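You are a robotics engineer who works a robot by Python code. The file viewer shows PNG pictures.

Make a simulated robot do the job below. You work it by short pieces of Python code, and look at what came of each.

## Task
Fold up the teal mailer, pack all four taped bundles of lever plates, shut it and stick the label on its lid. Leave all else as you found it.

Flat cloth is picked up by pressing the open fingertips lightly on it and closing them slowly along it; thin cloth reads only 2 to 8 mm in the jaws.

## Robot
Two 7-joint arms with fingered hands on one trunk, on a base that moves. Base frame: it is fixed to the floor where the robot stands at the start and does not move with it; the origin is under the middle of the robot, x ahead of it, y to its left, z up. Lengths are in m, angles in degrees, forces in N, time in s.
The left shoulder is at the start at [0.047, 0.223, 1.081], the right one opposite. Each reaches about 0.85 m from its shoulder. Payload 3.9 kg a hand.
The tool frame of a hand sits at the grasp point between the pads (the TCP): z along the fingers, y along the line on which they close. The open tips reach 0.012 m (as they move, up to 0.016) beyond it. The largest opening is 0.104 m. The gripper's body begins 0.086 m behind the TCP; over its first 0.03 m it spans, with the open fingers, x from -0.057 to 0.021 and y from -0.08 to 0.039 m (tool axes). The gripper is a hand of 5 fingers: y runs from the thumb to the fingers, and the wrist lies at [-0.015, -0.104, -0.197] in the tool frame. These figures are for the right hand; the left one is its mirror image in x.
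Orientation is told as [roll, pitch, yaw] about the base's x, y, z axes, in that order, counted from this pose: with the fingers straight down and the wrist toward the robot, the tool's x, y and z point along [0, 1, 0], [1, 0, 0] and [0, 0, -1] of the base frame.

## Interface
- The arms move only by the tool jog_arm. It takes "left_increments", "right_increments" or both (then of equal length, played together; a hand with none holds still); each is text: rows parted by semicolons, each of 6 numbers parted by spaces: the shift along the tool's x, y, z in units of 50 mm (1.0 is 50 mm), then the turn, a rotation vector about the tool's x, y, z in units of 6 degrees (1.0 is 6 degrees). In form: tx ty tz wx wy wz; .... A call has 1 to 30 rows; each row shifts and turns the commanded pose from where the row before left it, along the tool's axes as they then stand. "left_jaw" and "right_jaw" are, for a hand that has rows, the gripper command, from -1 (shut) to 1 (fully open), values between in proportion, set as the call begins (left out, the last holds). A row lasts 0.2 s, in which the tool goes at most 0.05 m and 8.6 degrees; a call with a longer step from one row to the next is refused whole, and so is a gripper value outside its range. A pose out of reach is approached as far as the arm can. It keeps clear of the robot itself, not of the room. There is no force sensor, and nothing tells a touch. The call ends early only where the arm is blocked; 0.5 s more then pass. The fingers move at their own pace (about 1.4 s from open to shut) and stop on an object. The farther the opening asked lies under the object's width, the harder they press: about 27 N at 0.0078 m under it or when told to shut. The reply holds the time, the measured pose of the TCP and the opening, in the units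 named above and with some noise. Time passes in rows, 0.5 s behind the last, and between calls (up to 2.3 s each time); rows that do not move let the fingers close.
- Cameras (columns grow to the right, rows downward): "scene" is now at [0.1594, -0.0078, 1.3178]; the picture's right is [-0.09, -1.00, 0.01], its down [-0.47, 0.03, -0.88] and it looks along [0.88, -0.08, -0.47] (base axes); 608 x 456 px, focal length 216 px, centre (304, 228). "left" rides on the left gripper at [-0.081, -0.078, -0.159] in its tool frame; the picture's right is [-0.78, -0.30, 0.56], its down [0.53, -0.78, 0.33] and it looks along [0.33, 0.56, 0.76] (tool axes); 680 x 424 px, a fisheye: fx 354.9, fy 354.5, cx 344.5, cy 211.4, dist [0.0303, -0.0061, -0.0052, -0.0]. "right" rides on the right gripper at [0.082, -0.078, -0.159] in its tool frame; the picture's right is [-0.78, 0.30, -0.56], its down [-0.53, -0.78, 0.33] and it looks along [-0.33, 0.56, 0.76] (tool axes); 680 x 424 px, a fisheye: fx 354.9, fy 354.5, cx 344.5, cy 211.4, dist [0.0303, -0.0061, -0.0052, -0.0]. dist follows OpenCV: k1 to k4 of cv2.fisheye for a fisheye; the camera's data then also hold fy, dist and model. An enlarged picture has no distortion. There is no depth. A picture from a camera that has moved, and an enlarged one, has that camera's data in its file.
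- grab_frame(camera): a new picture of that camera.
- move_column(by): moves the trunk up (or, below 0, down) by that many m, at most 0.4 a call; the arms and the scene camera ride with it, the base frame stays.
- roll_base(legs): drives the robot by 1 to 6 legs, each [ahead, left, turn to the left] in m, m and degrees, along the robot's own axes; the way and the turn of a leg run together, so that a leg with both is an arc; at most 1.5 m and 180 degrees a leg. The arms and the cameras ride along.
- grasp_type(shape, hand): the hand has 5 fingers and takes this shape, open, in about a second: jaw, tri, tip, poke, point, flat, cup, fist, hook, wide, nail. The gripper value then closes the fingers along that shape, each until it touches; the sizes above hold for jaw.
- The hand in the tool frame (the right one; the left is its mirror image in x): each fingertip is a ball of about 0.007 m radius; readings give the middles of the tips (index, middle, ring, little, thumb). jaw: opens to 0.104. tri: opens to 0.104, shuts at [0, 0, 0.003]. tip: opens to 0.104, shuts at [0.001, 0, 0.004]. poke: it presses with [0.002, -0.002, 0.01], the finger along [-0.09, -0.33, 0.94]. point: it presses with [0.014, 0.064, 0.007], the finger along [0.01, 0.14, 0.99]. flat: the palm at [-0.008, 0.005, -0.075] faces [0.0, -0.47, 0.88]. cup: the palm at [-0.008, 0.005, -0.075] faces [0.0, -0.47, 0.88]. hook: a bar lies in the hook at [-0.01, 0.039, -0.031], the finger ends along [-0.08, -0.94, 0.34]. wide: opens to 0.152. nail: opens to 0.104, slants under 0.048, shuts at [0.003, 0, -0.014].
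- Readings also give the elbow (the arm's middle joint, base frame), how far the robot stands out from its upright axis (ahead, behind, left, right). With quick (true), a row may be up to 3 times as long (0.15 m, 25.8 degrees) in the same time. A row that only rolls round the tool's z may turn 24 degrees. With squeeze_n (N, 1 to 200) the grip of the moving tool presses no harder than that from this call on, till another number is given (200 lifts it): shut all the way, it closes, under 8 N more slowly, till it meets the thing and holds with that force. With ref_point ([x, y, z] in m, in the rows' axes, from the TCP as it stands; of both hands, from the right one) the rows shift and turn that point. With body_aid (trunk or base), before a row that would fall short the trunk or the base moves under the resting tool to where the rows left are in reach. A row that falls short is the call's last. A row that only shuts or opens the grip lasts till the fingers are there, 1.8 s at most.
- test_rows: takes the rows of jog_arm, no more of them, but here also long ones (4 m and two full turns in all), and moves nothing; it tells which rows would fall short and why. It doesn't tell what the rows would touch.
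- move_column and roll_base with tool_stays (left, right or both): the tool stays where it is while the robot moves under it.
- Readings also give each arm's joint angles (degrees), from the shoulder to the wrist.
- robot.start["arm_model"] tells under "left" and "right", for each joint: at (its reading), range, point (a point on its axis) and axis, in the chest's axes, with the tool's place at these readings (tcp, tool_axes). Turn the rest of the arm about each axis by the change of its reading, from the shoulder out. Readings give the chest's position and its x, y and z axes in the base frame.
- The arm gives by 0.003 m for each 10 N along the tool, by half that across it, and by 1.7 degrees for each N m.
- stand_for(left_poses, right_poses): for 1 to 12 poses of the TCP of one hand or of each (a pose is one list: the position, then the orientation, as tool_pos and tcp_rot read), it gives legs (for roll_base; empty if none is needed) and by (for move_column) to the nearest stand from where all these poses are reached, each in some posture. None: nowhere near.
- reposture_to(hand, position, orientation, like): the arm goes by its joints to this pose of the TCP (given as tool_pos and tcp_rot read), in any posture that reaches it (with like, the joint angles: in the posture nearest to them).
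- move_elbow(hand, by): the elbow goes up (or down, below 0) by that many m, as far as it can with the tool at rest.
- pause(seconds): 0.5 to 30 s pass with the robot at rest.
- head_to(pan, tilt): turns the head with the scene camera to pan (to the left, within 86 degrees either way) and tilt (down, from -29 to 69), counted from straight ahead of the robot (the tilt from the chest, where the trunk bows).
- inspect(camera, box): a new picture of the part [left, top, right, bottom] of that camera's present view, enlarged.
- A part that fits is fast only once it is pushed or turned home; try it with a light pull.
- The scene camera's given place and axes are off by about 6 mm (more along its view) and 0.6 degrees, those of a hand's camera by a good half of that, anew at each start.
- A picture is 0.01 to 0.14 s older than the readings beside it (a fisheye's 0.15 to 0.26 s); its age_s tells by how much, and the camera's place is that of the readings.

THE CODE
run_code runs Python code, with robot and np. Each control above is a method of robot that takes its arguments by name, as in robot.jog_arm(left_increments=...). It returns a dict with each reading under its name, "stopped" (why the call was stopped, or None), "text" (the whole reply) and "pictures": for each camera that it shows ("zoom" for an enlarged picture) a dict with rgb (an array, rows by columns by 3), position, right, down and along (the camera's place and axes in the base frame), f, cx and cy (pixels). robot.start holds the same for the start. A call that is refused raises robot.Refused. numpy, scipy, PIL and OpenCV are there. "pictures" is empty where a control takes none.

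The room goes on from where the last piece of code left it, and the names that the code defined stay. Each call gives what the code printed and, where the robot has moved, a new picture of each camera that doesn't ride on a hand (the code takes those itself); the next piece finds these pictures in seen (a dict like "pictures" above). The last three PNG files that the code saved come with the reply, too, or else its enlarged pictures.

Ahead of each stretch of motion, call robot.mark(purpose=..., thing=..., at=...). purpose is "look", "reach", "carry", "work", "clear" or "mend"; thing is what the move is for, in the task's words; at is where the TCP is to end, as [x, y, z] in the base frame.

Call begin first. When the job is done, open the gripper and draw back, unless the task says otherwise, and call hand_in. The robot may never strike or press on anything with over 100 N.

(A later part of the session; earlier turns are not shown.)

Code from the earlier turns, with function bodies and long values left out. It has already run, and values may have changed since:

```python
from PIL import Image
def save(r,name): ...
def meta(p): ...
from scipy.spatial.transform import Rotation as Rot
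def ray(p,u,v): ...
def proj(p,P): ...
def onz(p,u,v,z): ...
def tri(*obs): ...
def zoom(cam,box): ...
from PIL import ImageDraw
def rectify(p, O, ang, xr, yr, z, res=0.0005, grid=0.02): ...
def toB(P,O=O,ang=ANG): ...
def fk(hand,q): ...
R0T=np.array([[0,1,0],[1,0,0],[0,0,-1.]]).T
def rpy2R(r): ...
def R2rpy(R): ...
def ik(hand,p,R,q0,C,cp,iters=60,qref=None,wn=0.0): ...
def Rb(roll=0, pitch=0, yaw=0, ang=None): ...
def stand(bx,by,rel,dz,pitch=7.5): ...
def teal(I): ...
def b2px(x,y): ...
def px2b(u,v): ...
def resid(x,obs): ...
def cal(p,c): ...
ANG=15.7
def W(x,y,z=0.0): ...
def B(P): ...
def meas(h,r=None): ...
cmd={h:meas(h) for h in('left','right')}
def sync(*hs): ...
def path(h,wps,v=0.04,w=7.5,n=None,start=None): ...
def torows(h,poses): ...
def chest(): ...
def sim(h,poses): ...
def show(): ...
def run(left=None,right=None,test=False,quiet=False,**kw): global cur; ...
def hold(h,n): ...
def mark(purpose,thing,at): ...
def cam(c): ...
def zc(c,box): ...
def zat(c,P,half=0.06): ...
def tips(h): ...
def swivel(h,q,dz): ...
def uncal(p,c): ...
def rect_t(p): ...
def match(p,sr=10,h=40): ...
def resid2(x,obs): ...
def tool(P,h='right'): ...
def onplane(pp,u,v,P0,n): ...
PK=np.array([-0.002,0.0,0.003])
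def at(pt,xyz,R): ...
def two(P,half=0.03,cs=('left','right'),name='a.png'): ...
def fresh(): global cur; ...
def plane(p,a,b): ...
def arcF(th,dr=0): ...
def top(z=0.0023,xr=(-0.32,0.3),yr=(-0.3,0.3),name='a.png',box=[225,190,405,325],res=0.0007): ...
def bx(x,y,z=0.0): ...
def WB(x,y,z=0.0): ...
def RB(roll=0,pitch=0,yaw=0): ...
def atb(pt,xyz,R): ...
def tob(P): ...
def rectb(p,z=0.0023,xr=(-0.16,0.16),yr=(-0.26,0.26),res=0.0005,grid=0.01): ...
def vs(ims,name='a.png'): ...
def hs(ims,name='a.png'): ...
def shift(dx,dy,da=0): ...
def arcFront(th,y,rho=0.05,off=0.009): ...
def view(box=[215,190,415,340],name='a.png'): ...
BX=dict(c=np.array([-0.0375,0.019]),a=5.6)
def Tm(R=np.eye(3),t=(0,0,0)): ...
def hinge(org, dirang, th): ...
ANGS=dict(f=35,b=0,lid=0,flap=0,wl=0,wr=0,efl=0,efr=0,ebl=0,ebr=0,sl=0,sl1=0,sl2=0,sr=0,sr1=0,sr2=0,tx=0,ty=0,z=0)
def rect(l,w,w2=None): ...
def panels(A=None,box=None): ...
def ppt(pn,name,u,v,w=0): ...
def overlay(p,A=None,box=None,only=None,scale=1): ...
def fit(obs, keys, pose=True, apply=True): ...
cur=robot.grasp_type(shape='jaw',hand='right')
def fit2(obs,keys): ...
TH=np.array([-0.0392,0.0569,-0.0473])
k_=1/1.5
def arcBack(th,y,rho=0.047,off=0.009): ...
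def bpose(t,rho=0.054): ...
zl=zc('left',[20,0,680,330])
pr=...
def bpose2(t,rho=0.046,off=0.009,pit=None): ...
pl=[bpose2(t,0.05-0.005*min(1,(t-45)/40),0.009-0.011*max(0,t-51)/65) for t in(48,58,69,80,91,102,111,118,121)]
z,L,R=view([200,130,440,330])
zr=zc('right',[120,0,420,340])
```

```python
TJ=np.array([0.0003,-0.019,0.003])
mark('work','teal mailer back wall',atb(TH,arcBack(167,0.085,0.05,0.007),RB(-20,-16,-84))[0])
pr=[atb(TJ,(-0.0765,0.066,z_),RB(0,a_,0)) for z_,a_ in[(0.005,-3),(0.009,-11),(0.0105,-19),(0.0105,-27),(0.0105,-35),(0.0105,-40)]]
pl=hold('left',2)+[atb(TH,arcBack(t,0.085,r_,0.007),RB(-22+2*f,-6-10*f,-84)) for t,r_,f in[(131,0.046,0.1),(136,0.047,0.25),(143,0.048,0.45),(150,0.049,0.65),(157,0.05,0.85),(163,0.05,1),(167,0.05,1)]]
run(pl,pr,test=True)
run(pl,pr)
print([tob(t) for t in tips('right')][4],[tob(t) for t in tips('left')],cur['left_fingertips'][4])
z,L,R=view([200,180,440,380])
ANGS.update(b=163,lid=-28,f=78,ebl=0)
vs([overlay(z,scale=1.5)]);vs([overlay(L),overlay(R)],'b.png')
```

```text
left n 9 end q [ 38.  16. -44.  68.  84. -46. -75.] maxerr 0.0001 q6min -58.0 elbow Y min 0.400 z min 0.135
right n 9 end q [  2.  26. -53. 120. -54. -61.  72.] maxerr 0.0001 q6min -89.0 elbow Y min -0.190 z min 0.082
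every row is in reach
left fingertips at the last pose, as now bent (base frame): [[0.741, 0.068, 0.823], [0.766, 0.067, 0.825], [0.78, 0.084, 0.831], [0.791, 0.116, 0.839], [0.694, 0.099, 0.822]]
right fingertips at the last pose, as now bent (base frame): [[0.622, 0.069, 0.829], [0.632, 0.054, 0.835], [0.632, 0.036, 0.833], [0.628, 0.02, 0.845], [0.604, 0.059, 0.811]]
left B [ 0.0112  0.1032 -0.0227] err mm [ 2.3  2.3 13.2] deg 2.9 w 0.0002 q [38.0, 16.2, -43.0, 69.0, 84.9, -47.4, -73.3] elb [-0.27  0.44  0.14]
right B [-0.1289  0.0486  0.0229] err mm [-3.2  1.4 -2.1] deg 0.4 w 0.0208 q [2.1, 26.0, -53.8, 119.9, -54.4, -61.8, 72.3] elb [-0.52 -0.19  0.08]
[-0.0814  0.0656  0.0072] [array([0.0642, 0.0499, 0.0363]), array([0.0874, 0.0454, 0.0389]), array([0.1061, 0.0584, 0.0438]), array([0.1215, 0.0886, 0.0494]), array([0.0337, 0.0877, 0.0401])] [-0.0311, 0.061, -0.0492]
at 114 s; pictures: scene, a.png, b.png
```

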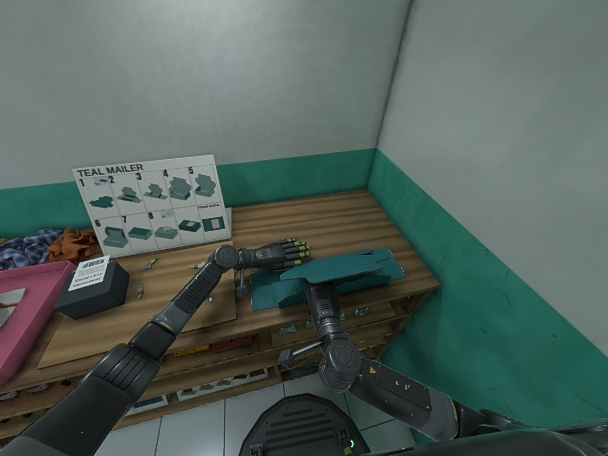

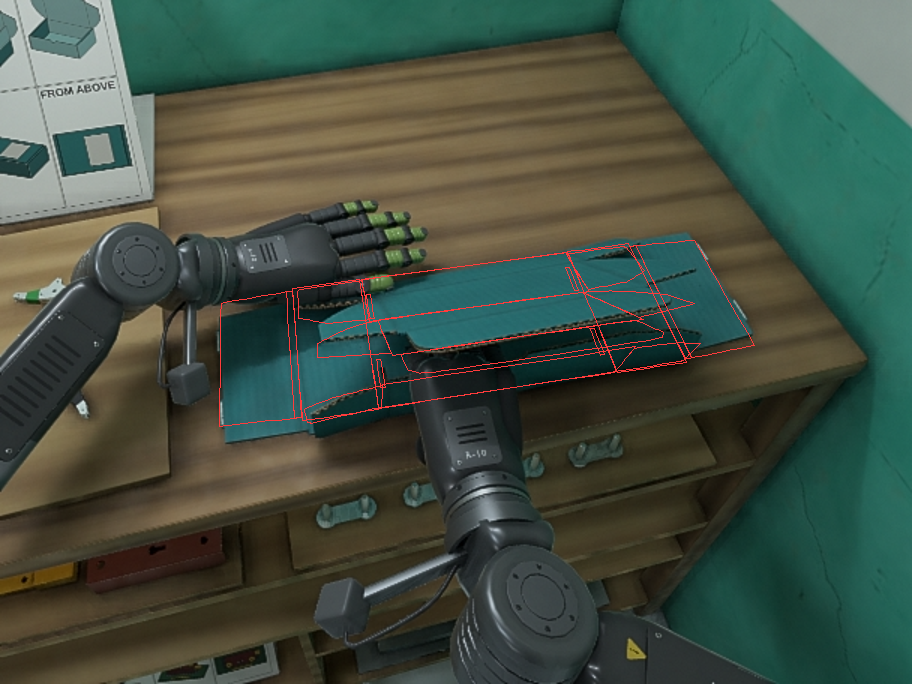

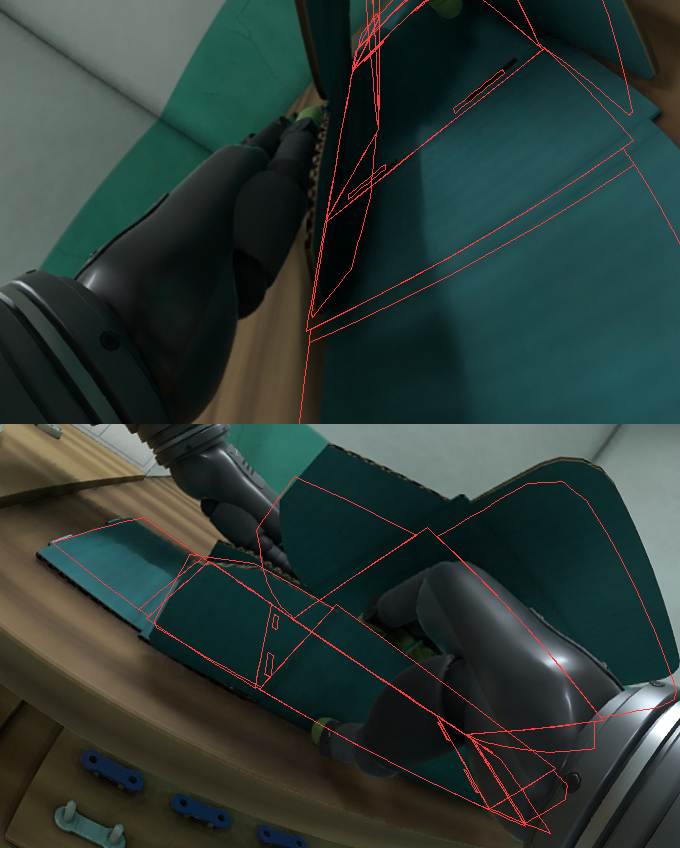

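```python
ANGS.update(b=140,lid=-3)
fit2([(z,226*k_,443*k_,'sl2',0.0625,0.063),(z,753*k_,340*k_,'sr2',0.0625,-0.063),(z,687*k_,234*k_,'sr2',0.0625,0.063),(L,492,82,'base',-0.036,0.1005),(R,36,554-424,'sl2',0.0625,0.063),(z,696*k_,269*k_,'wr',0.055,0.108),(R,330,445-424,'wl',0.055,-0.108),(z,320*k_,340*k_,'wl',0.055,-0.108),(R,301,584-424,'b',0.0645,0.1045),(L,329,101,'b',0.0645,0.1045)],['b','lid'])
mark('clear','teal mailer back wall',bpose2(52)[0])
pl=[bpose2(t,0.047) for t in(146,134,120,105,90,76,64,55)]
run(pl,None)
z,L,R=view([200,130,440,330])
ANGS.update(b=68,lid=-3,f=74,ebl=0)
vs([overlay(z,scale=1.5)]);vs([overlay(L),overlay(R)],'b.png')
```

```text
shift [-3.6  0.4  2.9] {'b': 138.701, 'lid': -2.72} res [2.1 2.8 0.8 2.1 1.8 1.4 2.1 0.7 1.6 1.5]
Traceback (most recent call last):
  File "code79", line 5, in <module>
    run(pl,None)
    ~~~^^^^^^^^^
  File "code16", line 49, in run
    cur=robot.jog_arm(**a,**kw)
Refused: row 1 steps farther than a row can; nothing moved
at 114 s; pictures: scene
```

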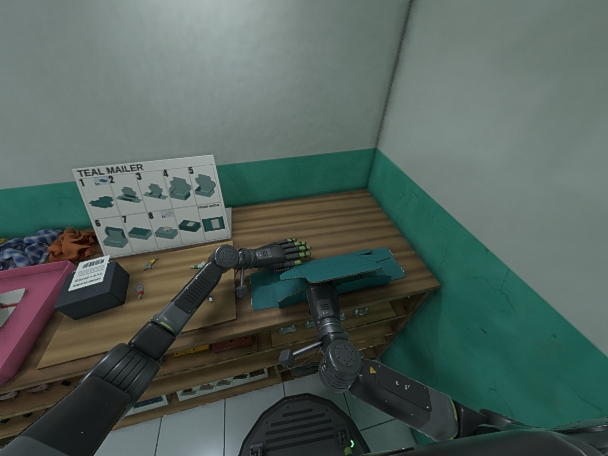

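```python
_run0=run
def run(left=None,right=None,**kw):
    pl={h:list(p) for h,p in(('left',left),('right',right)) if p is not None}
    N=max(len(p) for p in pl.values())
    for h in pl: pl[h]+=[pl[h][-1] if pl[h] else cmd[h]]*(N-len(pl[h]))
    out={h:[] for h in pl};prev={h:cmd[h] for h in pl}
    for i in range(N):
        m=1
        for h in pl:
            a,b=prev[h],pl[h][i]
            m=max(m,int(np.ceil(np.linalg.norm(a[0]-b[0])/0.049)),int(np.ceil(np.degrees(Rot.from_matrix(a[1].T@b[1]).magnitude())/8.5)))
        for h in pl:
            a,b=prev[h],pl[h][i];rv=Rot.from_matrix(a[1].T@b[1]).as_rotvec()
            for j in range(1,m+1): out[h].append((a[0]+(b[0]-a[0])*j/m,a[1]@Rot.from_rotvec(rv*j/m).as_matrix()))
            prev[h]=b
    return _run0(out.get('left'),out.get('right'),**kw)
pl=[bpose2(t,0.047,0.009,pit=-14) for t in(146,134,120,105,90,76,64,55)]
run(pl,None)
z,L,R=view([200,130,440,330])
ANGS.update(b=68,lid=-3,f=74,ebl=0)
vs([overlay(z,scale=1.5)]);vs([overlay(L),overlay(R)],'b.png')
```

```text
left B [ 0.07    0.1093 -0.0212] err mm [-1.4  2.   2.3] deg 0.3 w 0.0002 q [44.6, 11.9, -42.2, 57.2, 81.7, -45.6, -69.0] elb [-0.25  0.42  0.16]
right B [-0.1251  0.0473  0.0252] err mm [0.6 0.1 0.2] deg 0.3 w 0.0218 q [2.3, 25.9, -53.5, 119.7, -54.7, -61.3, 72.9] elb [-0.52 -0.19  0.08]
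at 116 s; pictures: scene, a.png, b.png
```

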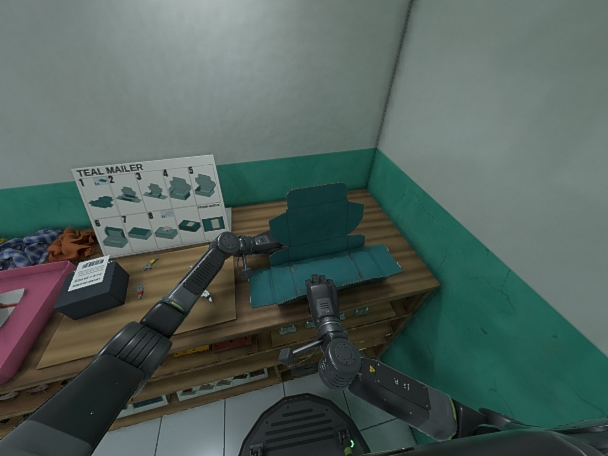

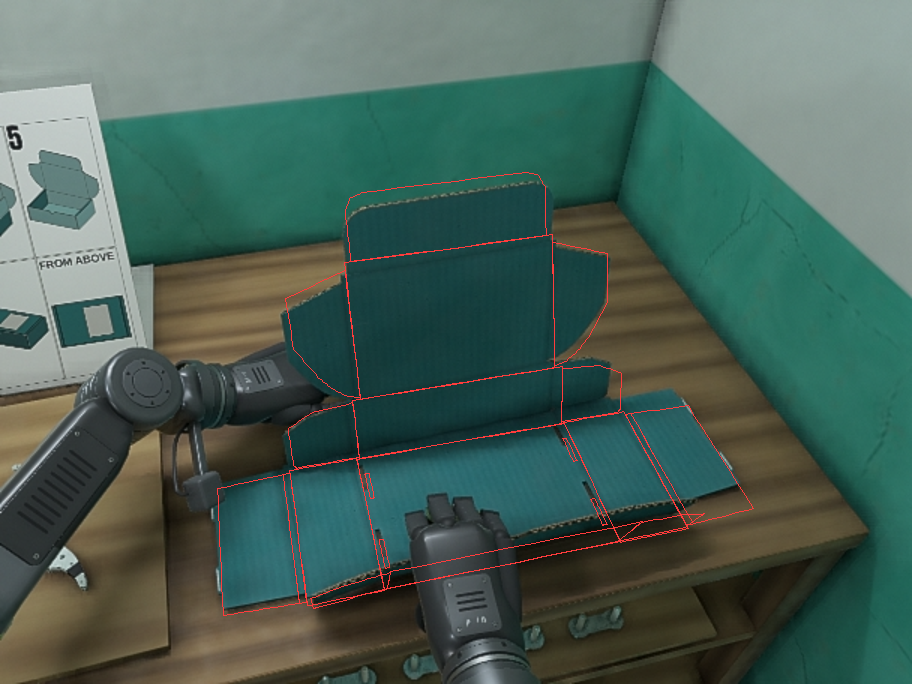

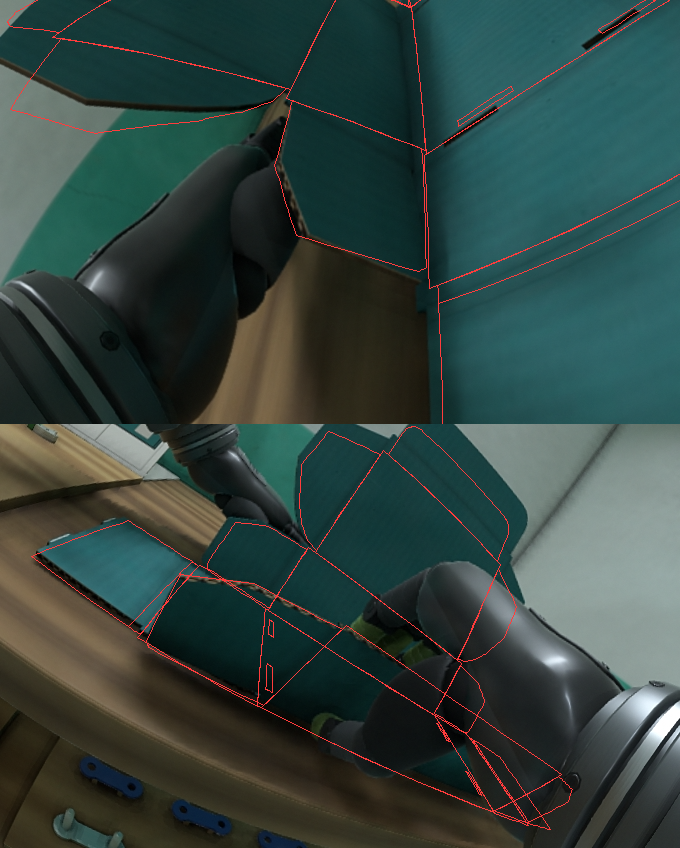

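```python
fit2([(z,224*k_,607*k_,'sl2',0.0625,0.063),(z,736*k_,486*k_,'sr2',0.0625,-0.063),(z,671*k_,390*k_,'sr2',0.0625,0.063),(z,589*k_,492*k_,'base',-0.036,-0.1005),(L,470,125,'base',0.036,0.1005),(L,610,29,'base',-0.036,0.1005),(R,33,555-424,'sl2',0.0625,0.063),(z,606*k_,255*k_,'wr',0.055,0.108),(z,281*k_,313*k_,'wl',0.055,-0.108),(L,291,95,'b',0.0645,0.1045),(L,309,235,'ebl',0.0635,-0.046),(R,338,626-424,'f',0.0645,-0.1045),(R,180,577-424,'efl',0.0635,0.046)],['b','lid','ebl','f','efl'])
print(BX)
FING=[((0.008,0.034,-0.079),0.042,0.025,0.0165),((-0.011,0.035,-0.079),0.047,0.029,0.018),((-0.029,0.033,-0.081),0.044,0.027,0.017),((-0.046,0.028,-0.086),0.035,0.021,0.016)]
def finger(base,l1,l2,l3,tip,sgn=1,c=0.7):
    base=np.array(base);tip=np.array(tip);d=np.hypot(*(tip-base)[1:]);best=None
    for a in np.radians(np.arange(0,110,1.5)):
        v=np.array([l1+l2*np.cos(a)+l3*np.cos(a*(1+c)),l2*np.sin(a)+l3*np.sin(a*(1+c))]);e=abs(np.linalg.norm(v)-d)
        if best is None or e<best[0]:best=(e,a,v)
    _,a,v=best;phi=np.arctan2(-sgn*(tip-base)[1],(tip-base)[2])-np.arctan2(v[1],v[0])
    u=lambda t:np.array([0,-sgn*np.sin(t),np.cos(t)])
    p1=base+l1*u(phi);p2=p1+l2*u(phi+a);p1[0]+=(tip-base)[0]*0.5;p2[0]+=(tip-base)[0]*0.8
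    return [base,p1,p2,tip]
def handS(h,tp):
    tp=np.array(tp,float).copy()
    if h=='left':tp[:,0]*=-1
    S=[];N=[]
    def cap(a,b,r1,r2,name,n=4):
        for t in np.linspace(0,1,n):S.append(np.r_[np.array(a)*(1-t)+np.array(b)*t,r1*(1-t)+r2*t]);N.append(name)
    for i,(b,l1,l2,l3) in enumerate(FING):
        J=finger(b,l1,l2,l3,tp[i]);nm='imrl'[i]
        cap(J[0],J[1],0.011,0.0085,nm+'1');cap(J[1],J[2],0.0085,0.0075,nm+'2',3);cap(J[2],J[3],0.0075,0.007,nm+'3',3)
        cap(b,(-0.015+(b[0]+0.015)*0.5,-0.03,-0.135),0.012,0.02,'palm',5)
    J=finger((0.006,-0.03,-0.112),0.058,0.036,0.024,tp[4],-1,1.0)
    cap(J[0],J[1],0.018,0.0135,'t1');cap(J[1],J[2],0.011,0.009,'t2');cap(J[2],J[3],0.0085,0.007,'t3',3)
    cap((-0.015,-0.05,-0.14),(-0.015,-0.104,-0.197),0.033,0.05,'wrist');cap((0.02,-0.085,-0.175),(0.086,-0.085,-0.168),0.008,0.01,'rod');cap((0.086,-0.085,-0.168),(0.086,-0.085,-0.168),0.023,0.023,'cam',1)
    S=np.array(S)
    if h=='left':S[:,0]*=-1
    return S,N
def polydist(P,T,poly):
    q=(P-T[:3,3])@T[:3,:3];poly=np.array(poly);xy=q[:,:2];dm=np.full(len(P),1e9);ins=np.zeros(len(P),bool)
    for a,b in zip(poly,np.roll(poly,-1,0)):
        e=b-a;t=np.clip((xy-a)@e/(e@e),0,1);dm=np.minimum(dm,np.linalg.norm(xy-a-t[:,None]*e,axis=1))
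        ins^=((a[1]>xy[:,1])!=(b[1]>xy[:,1]))&(xy[:,0]<a[0]+(xy[:,1]-a[1])*e[0]/(e[1] if e[1] else 1e-12))
    dm[ins]=0
    return np.hypot(dm,np.maximum(np.abs(q[:,2]+0.0011)-0.0011,0))
def wS(h,pose,tp=None):
    S,N=handS(h,tp if tp is not None else cur[h+'_fingertips']);return S[:,:3]@pose[1].T+pose[0],S[:,3],N
def clear(h,pose,tp=None,A=None,thr=0.005,other=None):
    P,r,N=wS(h,pose,tp);out=[]
    for k,(T,poly) in panels({**ANGS,**(A or {})}).items():
        if k.startswith('slot'):continue
        d=polydist(P,T,poly)-r;seen={}
        for i in np.where(d<thr)[0]: seen[N[i]]=min(seen.get(N[i],1),d[i])
        for n_,v in sorted(seen.items(),key=lambda a:a[1])[:2]: out.append('%s-%s %.0f'%(k,n_,v*1000))
    Pb=np.array([B(p) for p in P])
    for nm,d in(('table',np.where(Pb[:,0]>-0.183-r,Pb[:,2]-r,1)),('rwall',Pb[:,1]+0.365-r-0.015),('board',np.where((Pb[:,1]>0.262-r)&(Pb[:,0]>-0.145-r),Pb[:,2]-r-0.025,1))):
        if d.min()<thr: out.append('%s-%s %.0f'%(nm,N[d.argmin()],d.min()*1000))
    if other is not None:
        Q,s,M=other;D=np.linalg.norm(P[:,None]-Q[None],axis=2)-r[:,None]-s[None];i,j=np.unravel_index(D.argmin(),D.shape)
        if D[i,j]<0.025: out.append('OTHER %s-%s %.0f'%(N[i],M[j],D[i,j]*1000))
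    return out
def drawS(p,hands):
    I=Image.fromarray(p['rgb'] if isinstance(p,dict) else p[0]);p=p if isinstance(p,dict) else p[1];d=ImageDraw.Draw(I)
    for P,r,N in hands:
        uv=proj(p,P);zz=(P-p['position'])@p['along']
        for (u,v),rr,z_ in zip(uv,r,zz):
            if z_>0.03: q=rr*p['f']/z_;d.ellipse([u-q,v-q,u+q,v+q],outline=(255,255,0))
    return np.asarray(I)
zq=zc('scene',[205,215,365,400])
hs([drawS(zq,[wS('left',meas('left')),wS('right',meas('right'))]),overlay(z)])
print(clear('left',meas('left')),clear('right',meas('right')))
```

```text
shift [15.1  3.5  2.5] {'b': 84.861, 'lid': -9.891, 'ebl': 5.549, 'f': 67.957, 'efl': -4.38} res [3.3 1.5 1.4 2.4 1.7 0.3 1.6 1.6 2.7 3.2 1.2 1.5 0.2]
{'c': array([-0.0557, -0.0193]), 'a': np.float64(0.9823095744869632)}
[] ['f-t3 -0', 'table-t3 4']
at 116 s; pictures: a.png
```

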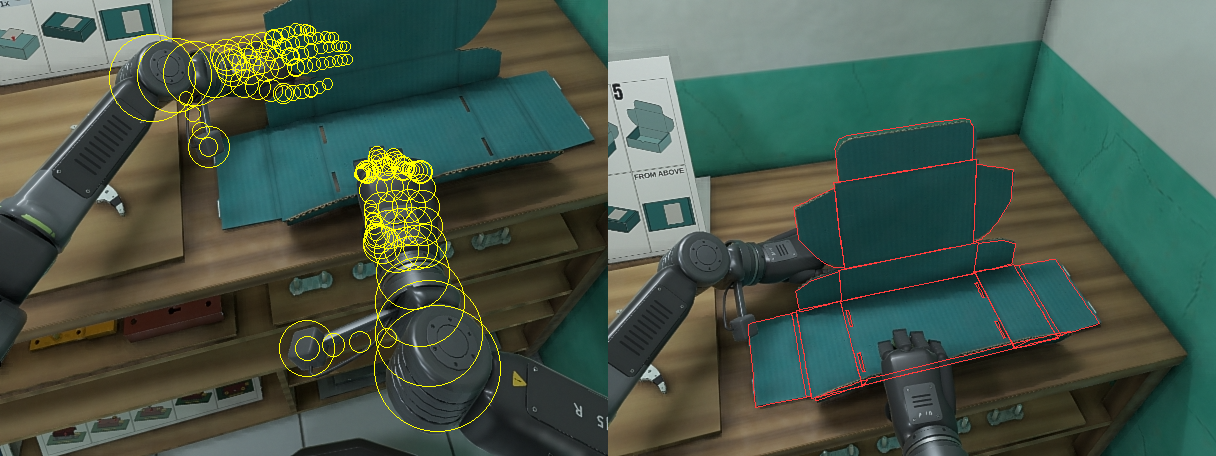

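```python
z,L,R=view()
vs([overlay(z)],'a.png')
```

```text
at 116 s; pictures: b.png, a.png
```

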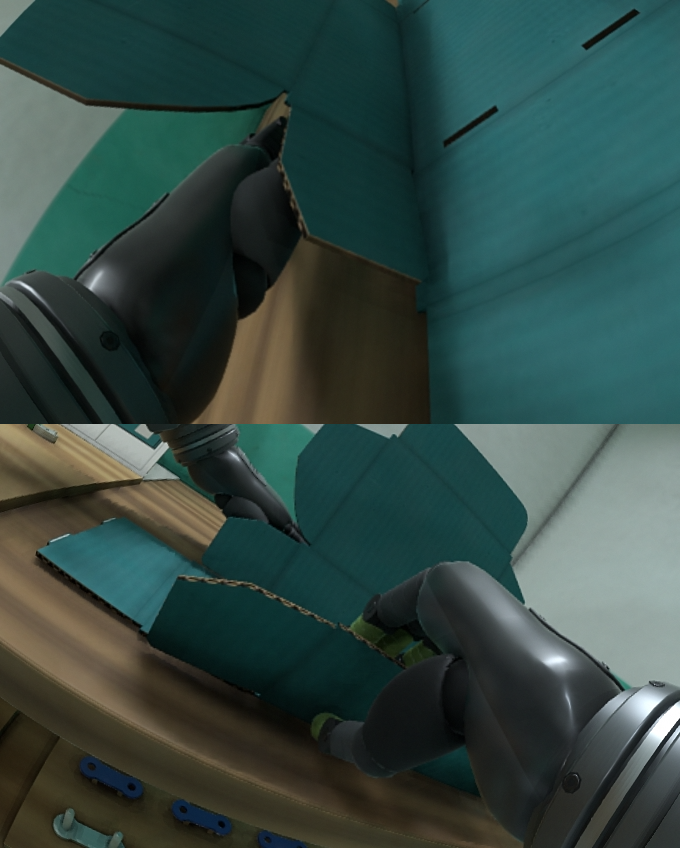

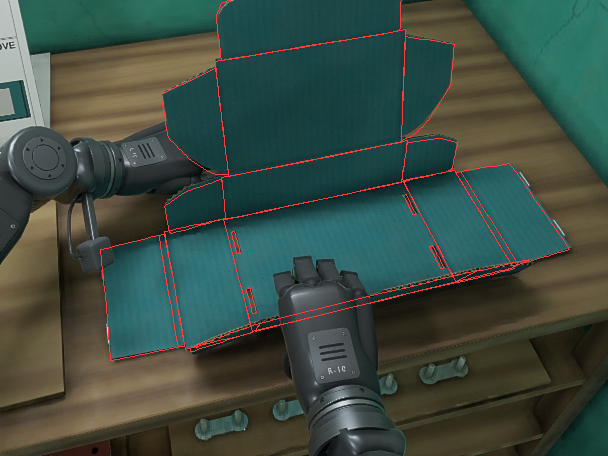

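```python
vs([overlay(L,scale=1.5),overlay(R,scale=1.5)],'a.png');show()
```

```text
left B [ 0.07    0.1093 -0.0212] err mm [-1.4  2.   2.3] deg 0.3 w 0.0002 q [44.6, 11.9, -42.2, 57.2, 81.7, -45.6, -69.0] elb [-0.25  0.42  0.16]
right B [-0.1251  0.0473  0.0252] err mm [0.6 0.1 0.2] deg 0.3 w 0.0218 q [2.3, 25.9, -53.5, 119.7, -54.7, -61.3, 72.9] elb [-0.52 -0.19  0.08]
at 116 s; pictures: a.png
```

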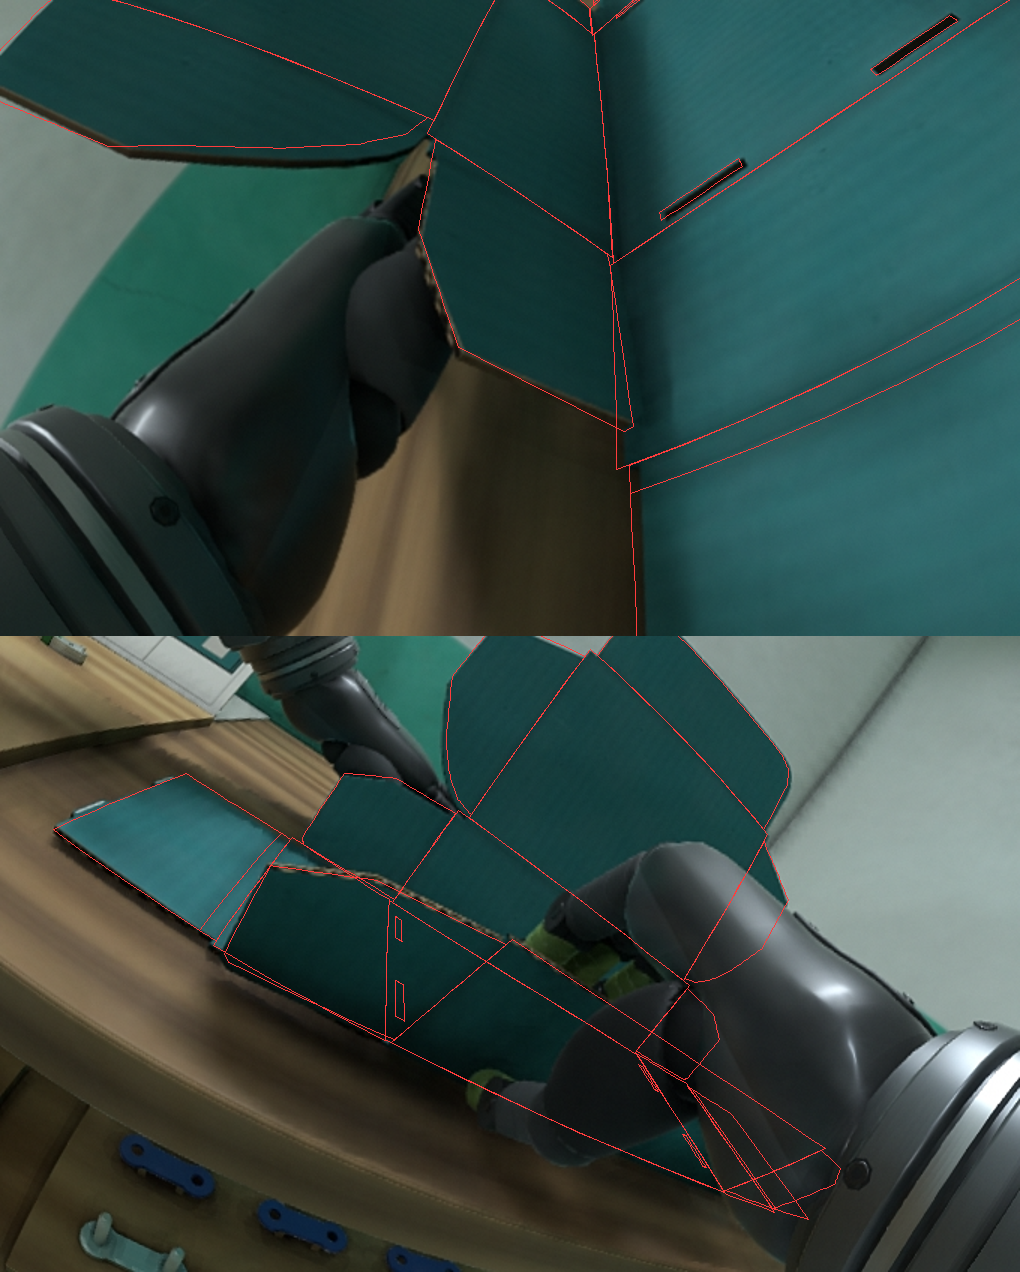

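```python
TPK=[[-0.002,0,0.003],[0.0083,-0.0045,-0.0465],[0.0244,-0.0068,-0.0546],[0.0379,-0.0078,-0.0608],[-0.0063,-0.0023,-0.0408]]
print(PK,cur['left_fingertips'],cur['right_fingertips'])
def rpyB(R):
    a=Rot.from_matrix(Rot.from_euler('z',-(ANG+BX['a']),degrees=True).as_matrix()@R@R0T.T).as_euler('XYZ',degrees=True);return a.round(1)
print(rpyB(cmd['left'][1]),rpyB(cmd['right'][1]))
print([tob(t).round(3) for t in tips('left')]);print([tob(t).round(3) for t in tips('right')])
print(clear('left',cmd['left']),clear('right',cmd['right']))
def earpose(nm,ang,R,u=0.052,rho=0.025,gap=0.0,A=None,pt=PK):
    pn=panels({**ANGS,**(A or {}),nm:ang});sg=-1 if nm in('ebl','efr') else 1
    P=ppt(pn,nm,u,sg*rho,-0.0092-gap);return (P-R@np.array(pt),R)
JS=[[0.006,0.008,0.004],[-0.011,0.008,0.004],[-0.027,0.009,0],[-0.042,0.011,-0.012],[0,-0.009,0.003]]
RP=atb((0,0,0),(-0.0675,-0.005,0.012),RB(0,-5,0));oth=wS('right',RP,JS)
for roll,yaw in((-35,-90),(-45,-90),(-40,-75),(-40,-105)):
    print('---',roll,yaw)
    for a in(0,30,60,90,110,130):
        A={'b':88,'lid':-8,'ebl':a,'f':78}
        p=earpose('ebl',a,RB(roll,0,yaw),A=A);print(a,tob(p[0]).round(3),clear('left',p,TPK,A,0.006,oth))
```

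```text
[-0.002  0.     0.003] [[-0.0106, 0.0977, -0.0246], [0.0112, 0.1057, -0.0195], [0.0328, 0.0981, -0.0239], [0.055, 0.0748, -0.0359], [-0.0391, 0.0569, -0.0482]] [[0.0065, 0.0181, 0.0042], [-0.0108, 0.0178, 0.0043], [-0.0274, 0.0196, 0.0009], [-0.0423, 0.0213, -0.0122], [-0.0002, -0.0193, 0.0021]]
[-18.6 -13.2 -79.1] [ -4.5 -39.8  -7. ]
[array([0.13 , 0.042, 0.035]), array([0.154, 0.039, 0.036]), array([0.172, 0.052, 0.041]), array([0.186, 0.083, 0.047]), array([0.09 , 0.08 , 0.038])]
[array([-0.051,  0.073,  0.034]), array([-0.053,  0.056,  0.033]), array([-0.055,  0.039,  0.037]), array([-0.064,  0.025,  0.048]), array([-0.082,  0.069,  0.011])]
[] ['f-t3 0', 'table-t3 4']
--- -35 -90
0 [0.081 0.158 0.029] ['ebl-i2 -2', 'ebl-i3 -2']
30 [0.053 0.156 0.03 ] ['ebl-i3 -0', 'ebl-i2 0']
60 [0.031 0.14  0.031] ['ebl-i3 0', 'ebl-i2 3', 'wl-palm 5']
90 [0.019 0.115 0.031] ['ebl-i3 0', 'ebl-i2 4', 'wl-palm 2', 'wl-l1 3']
110 [0.019 0.097 0.031] ['ebl-i3 0', 'ebl-m2 2', 'wl-palm 2', 'wl-l1 3']
130 [0.026 0.08  0.031] ['b-l2 1', 'b-l3 1', 'ebl-m2 -1', 'ebl-r2 -0', 'lid-l1 -2', 'lid-l2 -2', 'wl-palm -4', 'wl-l1 -3']
--- -45 -90
0 [0.081 0.159 0.029] ['ebl-i2 -2', 'ebl-i3 -2']
30 [0.053 0.156 0.03 ] ['ebl-i3 -0', 'ebl-i2 2']
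60 [0.031 0.141 0.031] ['ebl-i3 0', 'ebl-i2 6']
90 [0.019 0.116 0.031] ['ebl-i3 0']
110 [0.019 0.097 0.031] ['ebl-i3 0', 'wl-palm 1', 'wl-l1 2']
130 [0.026 0.08  0.031] ['b-l2 2', 'b-l3 3', 'ebl-r2 -1', 'ebl-i3 0', 'lid-l1 -2', 'lid-l2 -2', 'wl-palm -5', 'wl-l1 -4']
--- -40 -75
0 [0.08  0.159 0.029] ['ebl-i2 -0', 'ebl-i3 -0']
30 [0.053 0.156 0.03 ] ['ebl-i3 -0', 'ebl-i2 3']
60 [0.031 0.141 0.031] ['ebl-i3 0', 'ebl-i2 5']
90 [0.019 0.116 0.031] ['ebl-i3 0', 'ebl-m1 5']
110 [0.019 0.098 0.031] ['ebl-i3 0', 'ebl-r1 2', 'wl-palm -5', 'wl-l1 -4']
130 [0.026 0.08  0.031] ['b-l2 -0', 'b-l1 3', 'ebl-r2 -3', 'ebl-m2 -2', 'lid-l1 -1', 'lid-l2 -1', 'wl-palm -12', 'wl-l1 -11']
--- -40 -105
0 [0.08  0.158 0.029] ['ebl-i2 -5', 'ebl-i3 -5']
30 [0.053 0.156 0.03 ] ['ebl-i2 -0', 'ebl-i3 -0']
60 [0.031 0.14  0.031] ['ebl-i3 0', 'ebl-i2 4']
90 [0.019 0.115 0.032] ['ebl-i3 0']
110 [0.019 0.097 0.032] ['ebl-i3 0']
130 [0.026 0.08  0.031] ['b-l2 6', 'b-l3 6', 'ebl-i3 0', 'ebl-r2 0', 'lid-l2 3', 'lid-l3 3', 'wl-palm 1', 'wl-l3 2']
at 116 s; pictures: none, as the robot has not moved
```

```python
RE=RB(-42,0,-105)
TFL=np.array(cur['left_fingertips'])
L0=earpose('ebl',0,RE,u=0.056,gap=0.028);print(tob(L0[0]))
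pl=path('left',[L0])
for p in pl: print(tob(p[0]).round(3),clear('left',p,TFL,None,0.008))
for t in(0.25,0.5,0.75,1): print(t,clear('left',L0,TFL*(1-t)+np.array(TPK)*t,None,0.01))
J50=[[0.006,0.033,0.004],[-0.011,0.033,0.004],[-0.027,0.034,0],[-0.042,0.034,-0.014],[0,-0.033,0.003]]
R1=atb((0,0,0),(-0.073,0.03,0.034),RB(0,-27,0));R2=atb((0,0,0),(-0.0715,-0.005,0.016),RB(0,-12,0))
pr=path('right',[R1,R2])
for p in pr: print(tob(p[0]).round(3),clear('right',p,J50,{'f':70},0.008))
for f in(70,75,80,85,90,95,100,110): print(f,clear('right',atb((0,0,0),(-0.0705,-0.005,0.0135),RB(0,-10,0)),JS,{'f':f},0.003))
run(pl,pr,test=True)
for a in(0,30,60,90,110,130):
    A={'b':88,'lid':-8,'ebl':a,'f':78}
    p=earpose('ebl',a,RE,u=0.056,A=A);print(a,tob(p[0]).round(3),clear('left',p,TPK,A,0.006,oth))
for a in(0,30,60,90,110,130):
    A={'b':80,'lid':-8,'ebl':65,'f':88,'efl':a}
    p=earpose('efl',a,RE,u=0.056,A=A);print(a,tob(p[0]).round(3),clear('left',p,TPK,A,0.006,oth))
```

```text
[0.1097 0.1621 0.0263]
[ 0.127  0.128 -0.018] ['b-t3 6']
[ 0.123  0.136 -0.009] ['b-t3 -4', 'ebl-t3 -2', 'ebl-t2 3', 'lid-t3 6', 'wl-t3 8']
[0.119 0.143 0.001] ['b-t3 7', 'ebl-t3 -6', 'ebl-t2 -2', 'wl-t3 4']
[0.116 0.151 0.011] ['ebl-t2 -2', 'ebl-t3 -2', 'lid-i3 1', 'lid-i2 3', 'wl-i2 1', 'wl-i3 1']
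[0.112 0.158 0.021] ['lid-i3 -0', 'lid-m3 5', 'wl-i2 -8', 'wl-i3 -6']
[0.11  0.162 0.026] ['lid-m3 -3', 'wl-i2 -4', 'wl-m3 -3']
0.25 ['wl-i3 -7', 'wl-i2 -6']
0.5 ['wl-m1 -2', 'wl-m2 -2']
0.75 ['wl-m1 9', 'wl-m2 9']
1 []
[-0.07   0.058  0.03 ] ['table-t3 0']
[-0.073  0.038  0.034] ['table-t3 8']
[-0.073  0.02   0.032] []
[-0.072  0.003  0.023] ['table-t3 4']
[-0.071 -0.005  0.016] ['table-t3 -1']
70 ['base-i3 2', 'base-m3 2', 'f-t3 -2', 'f-t1 0', 'table-t3 2']
75 ['base-i3 2', 'base-m3 2', 'f-t3 -1', 'f-m3 2', 'table-t3 2']
80 ['base-i3 2', 'base-m3 2', 'f-t3 -0', 'f-m3 1', 'table-t3 2']
85 ['base-i3 2', 'base-m3 2', 'f-m3 0', 'f-i3 0', 'table-t3 2']
90 ['base-i3 2', 'base-m3 2', 'f-m3 -0', 'f-i3 -0', 'table-t3 2']
95 ['base-i3 2', 'base-m3 2', 'f-l1 -5', 'f-l2 -5', 'table-t3 2']
100 ['base-i3 2', 'base-m3 2', 'f-l2 -8', 'f-l3 -8', 'table-t3 2']
110 ['base-i3 2', 'base-m3 2', 'f-i2 -8', 'f-i3 -8', 'table-t3 2']
left n 6 end q [  61.    4.  -31.   11.  109.  -87. -121.] maxerr 0.0046 q6min -87.0 elbow Y min 0.371 z min 0.162
right n 6 end q [ 15.  40. -45. 126.   1. -71.  53.] maxerr 0.0001 q6min -71.0 elbow Y min -0.268 z min 0.091
every row is in reach
left fingertips at the last pose, as now bent (base frame): [[0.742, 0.147, 0.908], [0.764, 0.138, 0.913], [0.785, 0.15, 0.916], [0.805, 0.177, 0.913], [0.711, 0.189, 0.894]]
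right fingertips at the last pose, as now bent (base frame): [[0.652, 0.002, 0.818], [0.657, -0.014, 0.818], [0.662, -0.03, 0.821], [0.665, -0.044, 0.834], [0.619, -0.014, 0.811]]
0 [0.08  0.162 0.029] ['ebl-i2 -5', 'ebl-i3 -5']
30 [0.051 0.159 0.03 ] ['ebl-i3 -0', 'ebl-i2 -0']
60 [0.027 0.142 0.031] ['ebl-i3 0', 'ebl-i2 4']
90 [0.015 0.115 0.032] ['ebl-i3 0']
110 [0.016 0.096 0.032] ['ebl-i3 0']
130 [0.023 0.077 0.031] ['ebl-i3 -0', 'ebl-r2 1', 'lid-l2 5', 'lid-l3 5', 'wl-palm 4', 'wl-l3 4']
0 [-0.077  0.162  0.029] ['efl-i3 0', 'efl-i2 2']
30 [-0.047  0.159  0.03 ] ['efl-i3 0', 'efl-i2 6']
60 [-0.024  0.142  0.031] ['efl-i3 -0']
90 [-0.011  0.115  0.032] ['efl-i3 -0', 'ebl-r2 4', 'ebl-r3 4']
110 [-0.012  0.096  0.032] ['efl-i3 0', 'efl-i2 6']
130 [-0.019  0.077  0.031] ['efl-i3 -0', 'efl-i2 4']
at 116 s; pictures: scene
```

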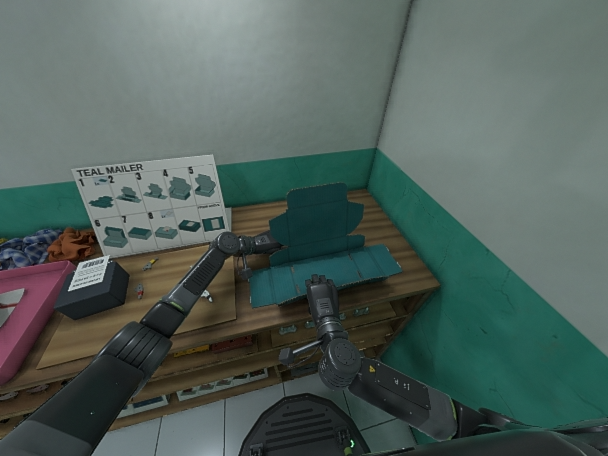

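```python
for roll,pitch,yaw,Y in((0,-10,0,-0.005),(-10,-10,0,-0.005),(-10,10,0,-0.005),(0,10,0,-0.005),(-20,10,0,-0.005),(-20,-10,0,-0.005),(-15,-10,0,0.005),(-15,10,0,0.005)):
    print(roll,pitch,yaw,Y,end=' ');sim('right',path('right',[R1,atb((0,0,0),(-0.0705,Y,0.0135),RB(roll,pitch,yaw))]))
for roll,pitch,yaw,g in((-42,0,-105,.028),(-42,0,-90,.028),(-35,0,-85,.028),(-35,-10,-85,.028),(-35,-10,-80,.028),(-42,-10,-85,.028)):
    Lx=earpose('ebl',0,RB(roll,pitch,yaw),u=0.058,gap=g)
    print(roll,pitch,yaw,end=' ');sim('left',path('left',[Lx]));print('   ',[clear('left',Lx,TFL*(1-t)+np.array(TPK)*t,None,0.005) for t in(0,.25,.5,1)])
```

```text
0 -10 0 -0.005 right n 6 end q [ 16.  40. -45. 125.   3. -72.  52.] maxerr 0.0000 q6min -72.0 elbow Y min -0.267 z min 0.090
-10 -10 0 -0.005 right n 6 end q [ 18.  35. -48. 125.  -5. -81.  46.] maxerr 0.0000 q6min -81.0 elbow Y min -0.249 z min 0.091
-10 10 0 -0.005 right n 8 end q [ 29.  28. -45. 116.  15. -99.  40.] maxerr 0.0001 q6min -99.0 elbow Y min -0.247 z min 0.092
0 10 0 -0.005 right n 8 end q [ 28.  34. -42. 117.  26. -89.  43.] maxerr 0.0001 q6min -89.0 elbow Y min -0.258 z min 0.091
-20 10 0 -0.005 right n 9 end q [  30.   23.  -49.  114.    4. -106.   36.] maxerr 0.0001 q6min -106.0 elbow Y min -0.244 z min 0.091
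-20 -10 0 -0.005 right n 7 end q [ 20.  30. -52. 123. -13. -89.  40.] maxerr 0.0000 q6min -89.0 elbow Y min -0.245 z min 0.091
-15 -10 0 0.005 right n 6 end q [ 19.  31. -51. 123. -10. -86.  43.] maxerr 0.0001 q6min -86.0 elbow Y min -0.244 z min 0.092
-15 10 0 0.005 right n 9 end q [  29.   24.  -47.  114.    8. -103.   38.] maxerr 0.0000 q6min -103.0 elbow Y min -0.244 z min 0.091
-42 0 -105 left n 6 end q [  61.    4.  -31.   10.  109.  -87. -122.] maxerr 0.0044 q6min -87.0 elbow Y min 0.371 z min 0.162
    [['lid-m3 -2', 'wl-i2 -4', 'wl-m3 -3'], ['wl-i3 -7', 'wl-i2 -6'], ['wl-m1 -2', 'wl-m2 -2'], []]
-42 0 -90 left n 5 end q [  50.   10.  -29.   33.  110.  -75. -100.] maxerr 0.0001 q6min -75.0 elbow Y min 0.407 z min 0.161
    [['wl-i3 4', 'wl-i2 4'], ['wl-i1 3', 'wl-i2 3'], [], []]
-35 0 -85 left n 4 end q [ 47.  13. -32.  46. 104. -68. -86.] maxerr 0.0001 q6min -68.0 elbow Y min 0.415 z min 0.162
    [['wl-t3 2'], [], [], []]
-35 -10 -85 left n 4 end q [ 40.  17. -31.  60. 101. -57. -85.] maxerr 0.0000 q6min -57.0 elbow Y min 0.419 z min 0.148
    [['wl-i1 1', 'wl-i2 1'], ['wl-i1 -1', 'wl-i2 -1'], ['wl-i1 4', 'wl-i2 4'], []]
-35 -10 -80 left n 4 end q [ 38.  17. -31.  63. 100. -54. -80.] maxerr 0.0000 q6min -54.0 elbow Y min 0.419 z min 0.143
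    [['wl-t3 3', 'wl-i1 5'], ['wl-i1 3', 'wl-i2 5'], [], []]
-42 -10 -85 left n 5 end q [ 39.  14. -27.  55. 108. -60. -93.] maxerr 0.0000 q6min -60.0 elbow Y min 0.417 z min 0.142
    [['wl-i1 1', 'wl-i2 1'], ['wl-i1 -1', 'wl-i2 -1'], [], []]
at 116 s; pictures: none, as the robot has not moved
```

```python
RS=RB(-36,-3,-82)
L0=earpose('ebl',0,RS,u=0.058,gap=0.032)
La=(cmd['left'][0]+WB(0.014,0.012,0.006)-WB(0,0,0),cmd['left'][1])
pl=path('left',[La,L0],n=6)
for p in pl: print(tob(p[0]).round(3),clear('left',p,TFL,None,0.006))
R1=atb((0,0,0),(-0.073,0.032,0.036),RB(-6,-27,-2));R2=atb((0,0,0),(-0.0712,-0.005,0.0185),RB(-8,-13,0))
pr=path('right',[R1,R2],n=6)
mark('reach','front wall (to hold) and back left ear of the teal mailer',R2[0])
run(pl,pr,right_jaw=-1+2*0.044/0.104)
z,L,R=view();vs([overlay(z)],'a.png');vs([overlay(L),overlay(R)],'b.png')
```

```text
[ 0.14   0.133 -0.02 ] []
[ 0.145  0.142 -0.011] []
[ 0.144  0.148 -0.002] []
[0.138 0.155 0.009] []
[0.124 0.161 0.02 ] ['wl-t3 -0']
[0.114 0.165 0.026] ['wl-t3 -1']
left B [0.0545 0.1506 0.0258] err mm [-0.6  3.4  0. ] deg 0.5 w 0.0002 q [43.4, 14.8, -29.6, 52.7, 102.0, -63.3, -82.2] elb [-0.25  0.43  0.16]
right B [-0.1277 -0.0268  0.0176] err mm [-0.9 -1.2 -0.9] deg 0.2 w 0.0429 q [14.4, 35.9, -45.3, 127.1, -6.7, -77.5, 46.6] elb [-0.46 -0.25  0.12]
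at 118 s; pictures: scene, a.png, b.png
```

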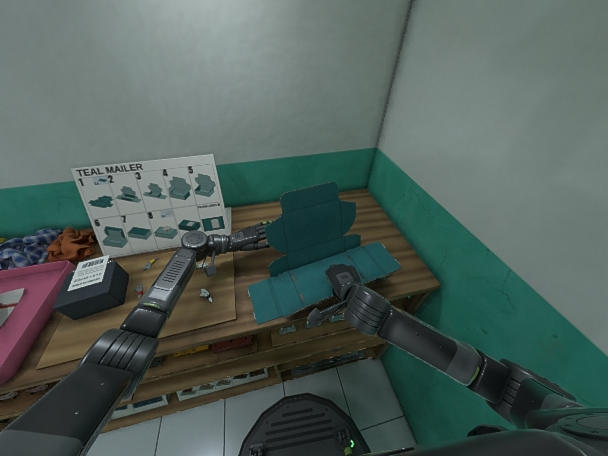

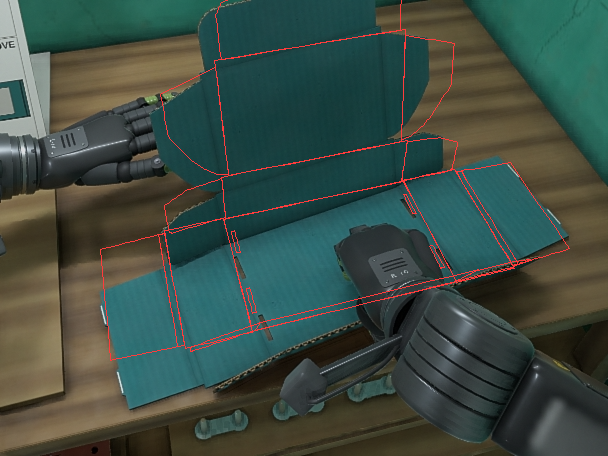

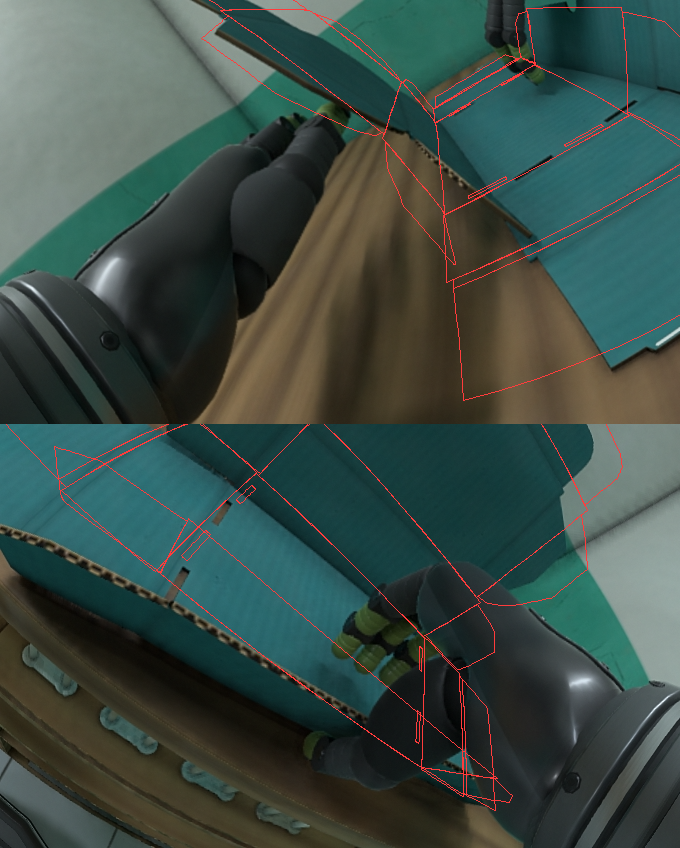

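```python
obs=[(z,100,289,'sl2',0.0625,-0.063),(z,130,408,'sl2',0.0625,0.063),(z,501,157,'sr2',0.0625,0.063),(z,566,240,'sr2',0.0625,-0.063),(z,239,268,'base',0.036,0.1005),(z,265,328,'base',-0.036,0.1005),(z,409,207,'base',0.036,-0.1005),
(L,535,164,'base',0.036,0.1005),(L,621,109,'base',-0.036,0.1005),(R,222,511-424,'base',0.036,0.1005),(R,177,585-424,'base',-0.036,0.1005),(L,611,369,'sl2',0.0625,-0.063)]
fit2(obs,[]);print(BX)
vs([overlay(z,scale=1.5)],'a.png');vs([overlay(L,scale=1.5),overlay(R,scale=1.5)],'b.png')
```

```text
shift [-19.5  -1.2   7.3] {} res [2.5 2.1 2.5 3.8 0.8 0.5 3.  2.  1.3 0.8 0.7 2. ]
{'c': array([-0.0752, -0.0206]), 'a': np.float64(8.256102565334746)}
at 118 s; pictures: a.png, b.png
```

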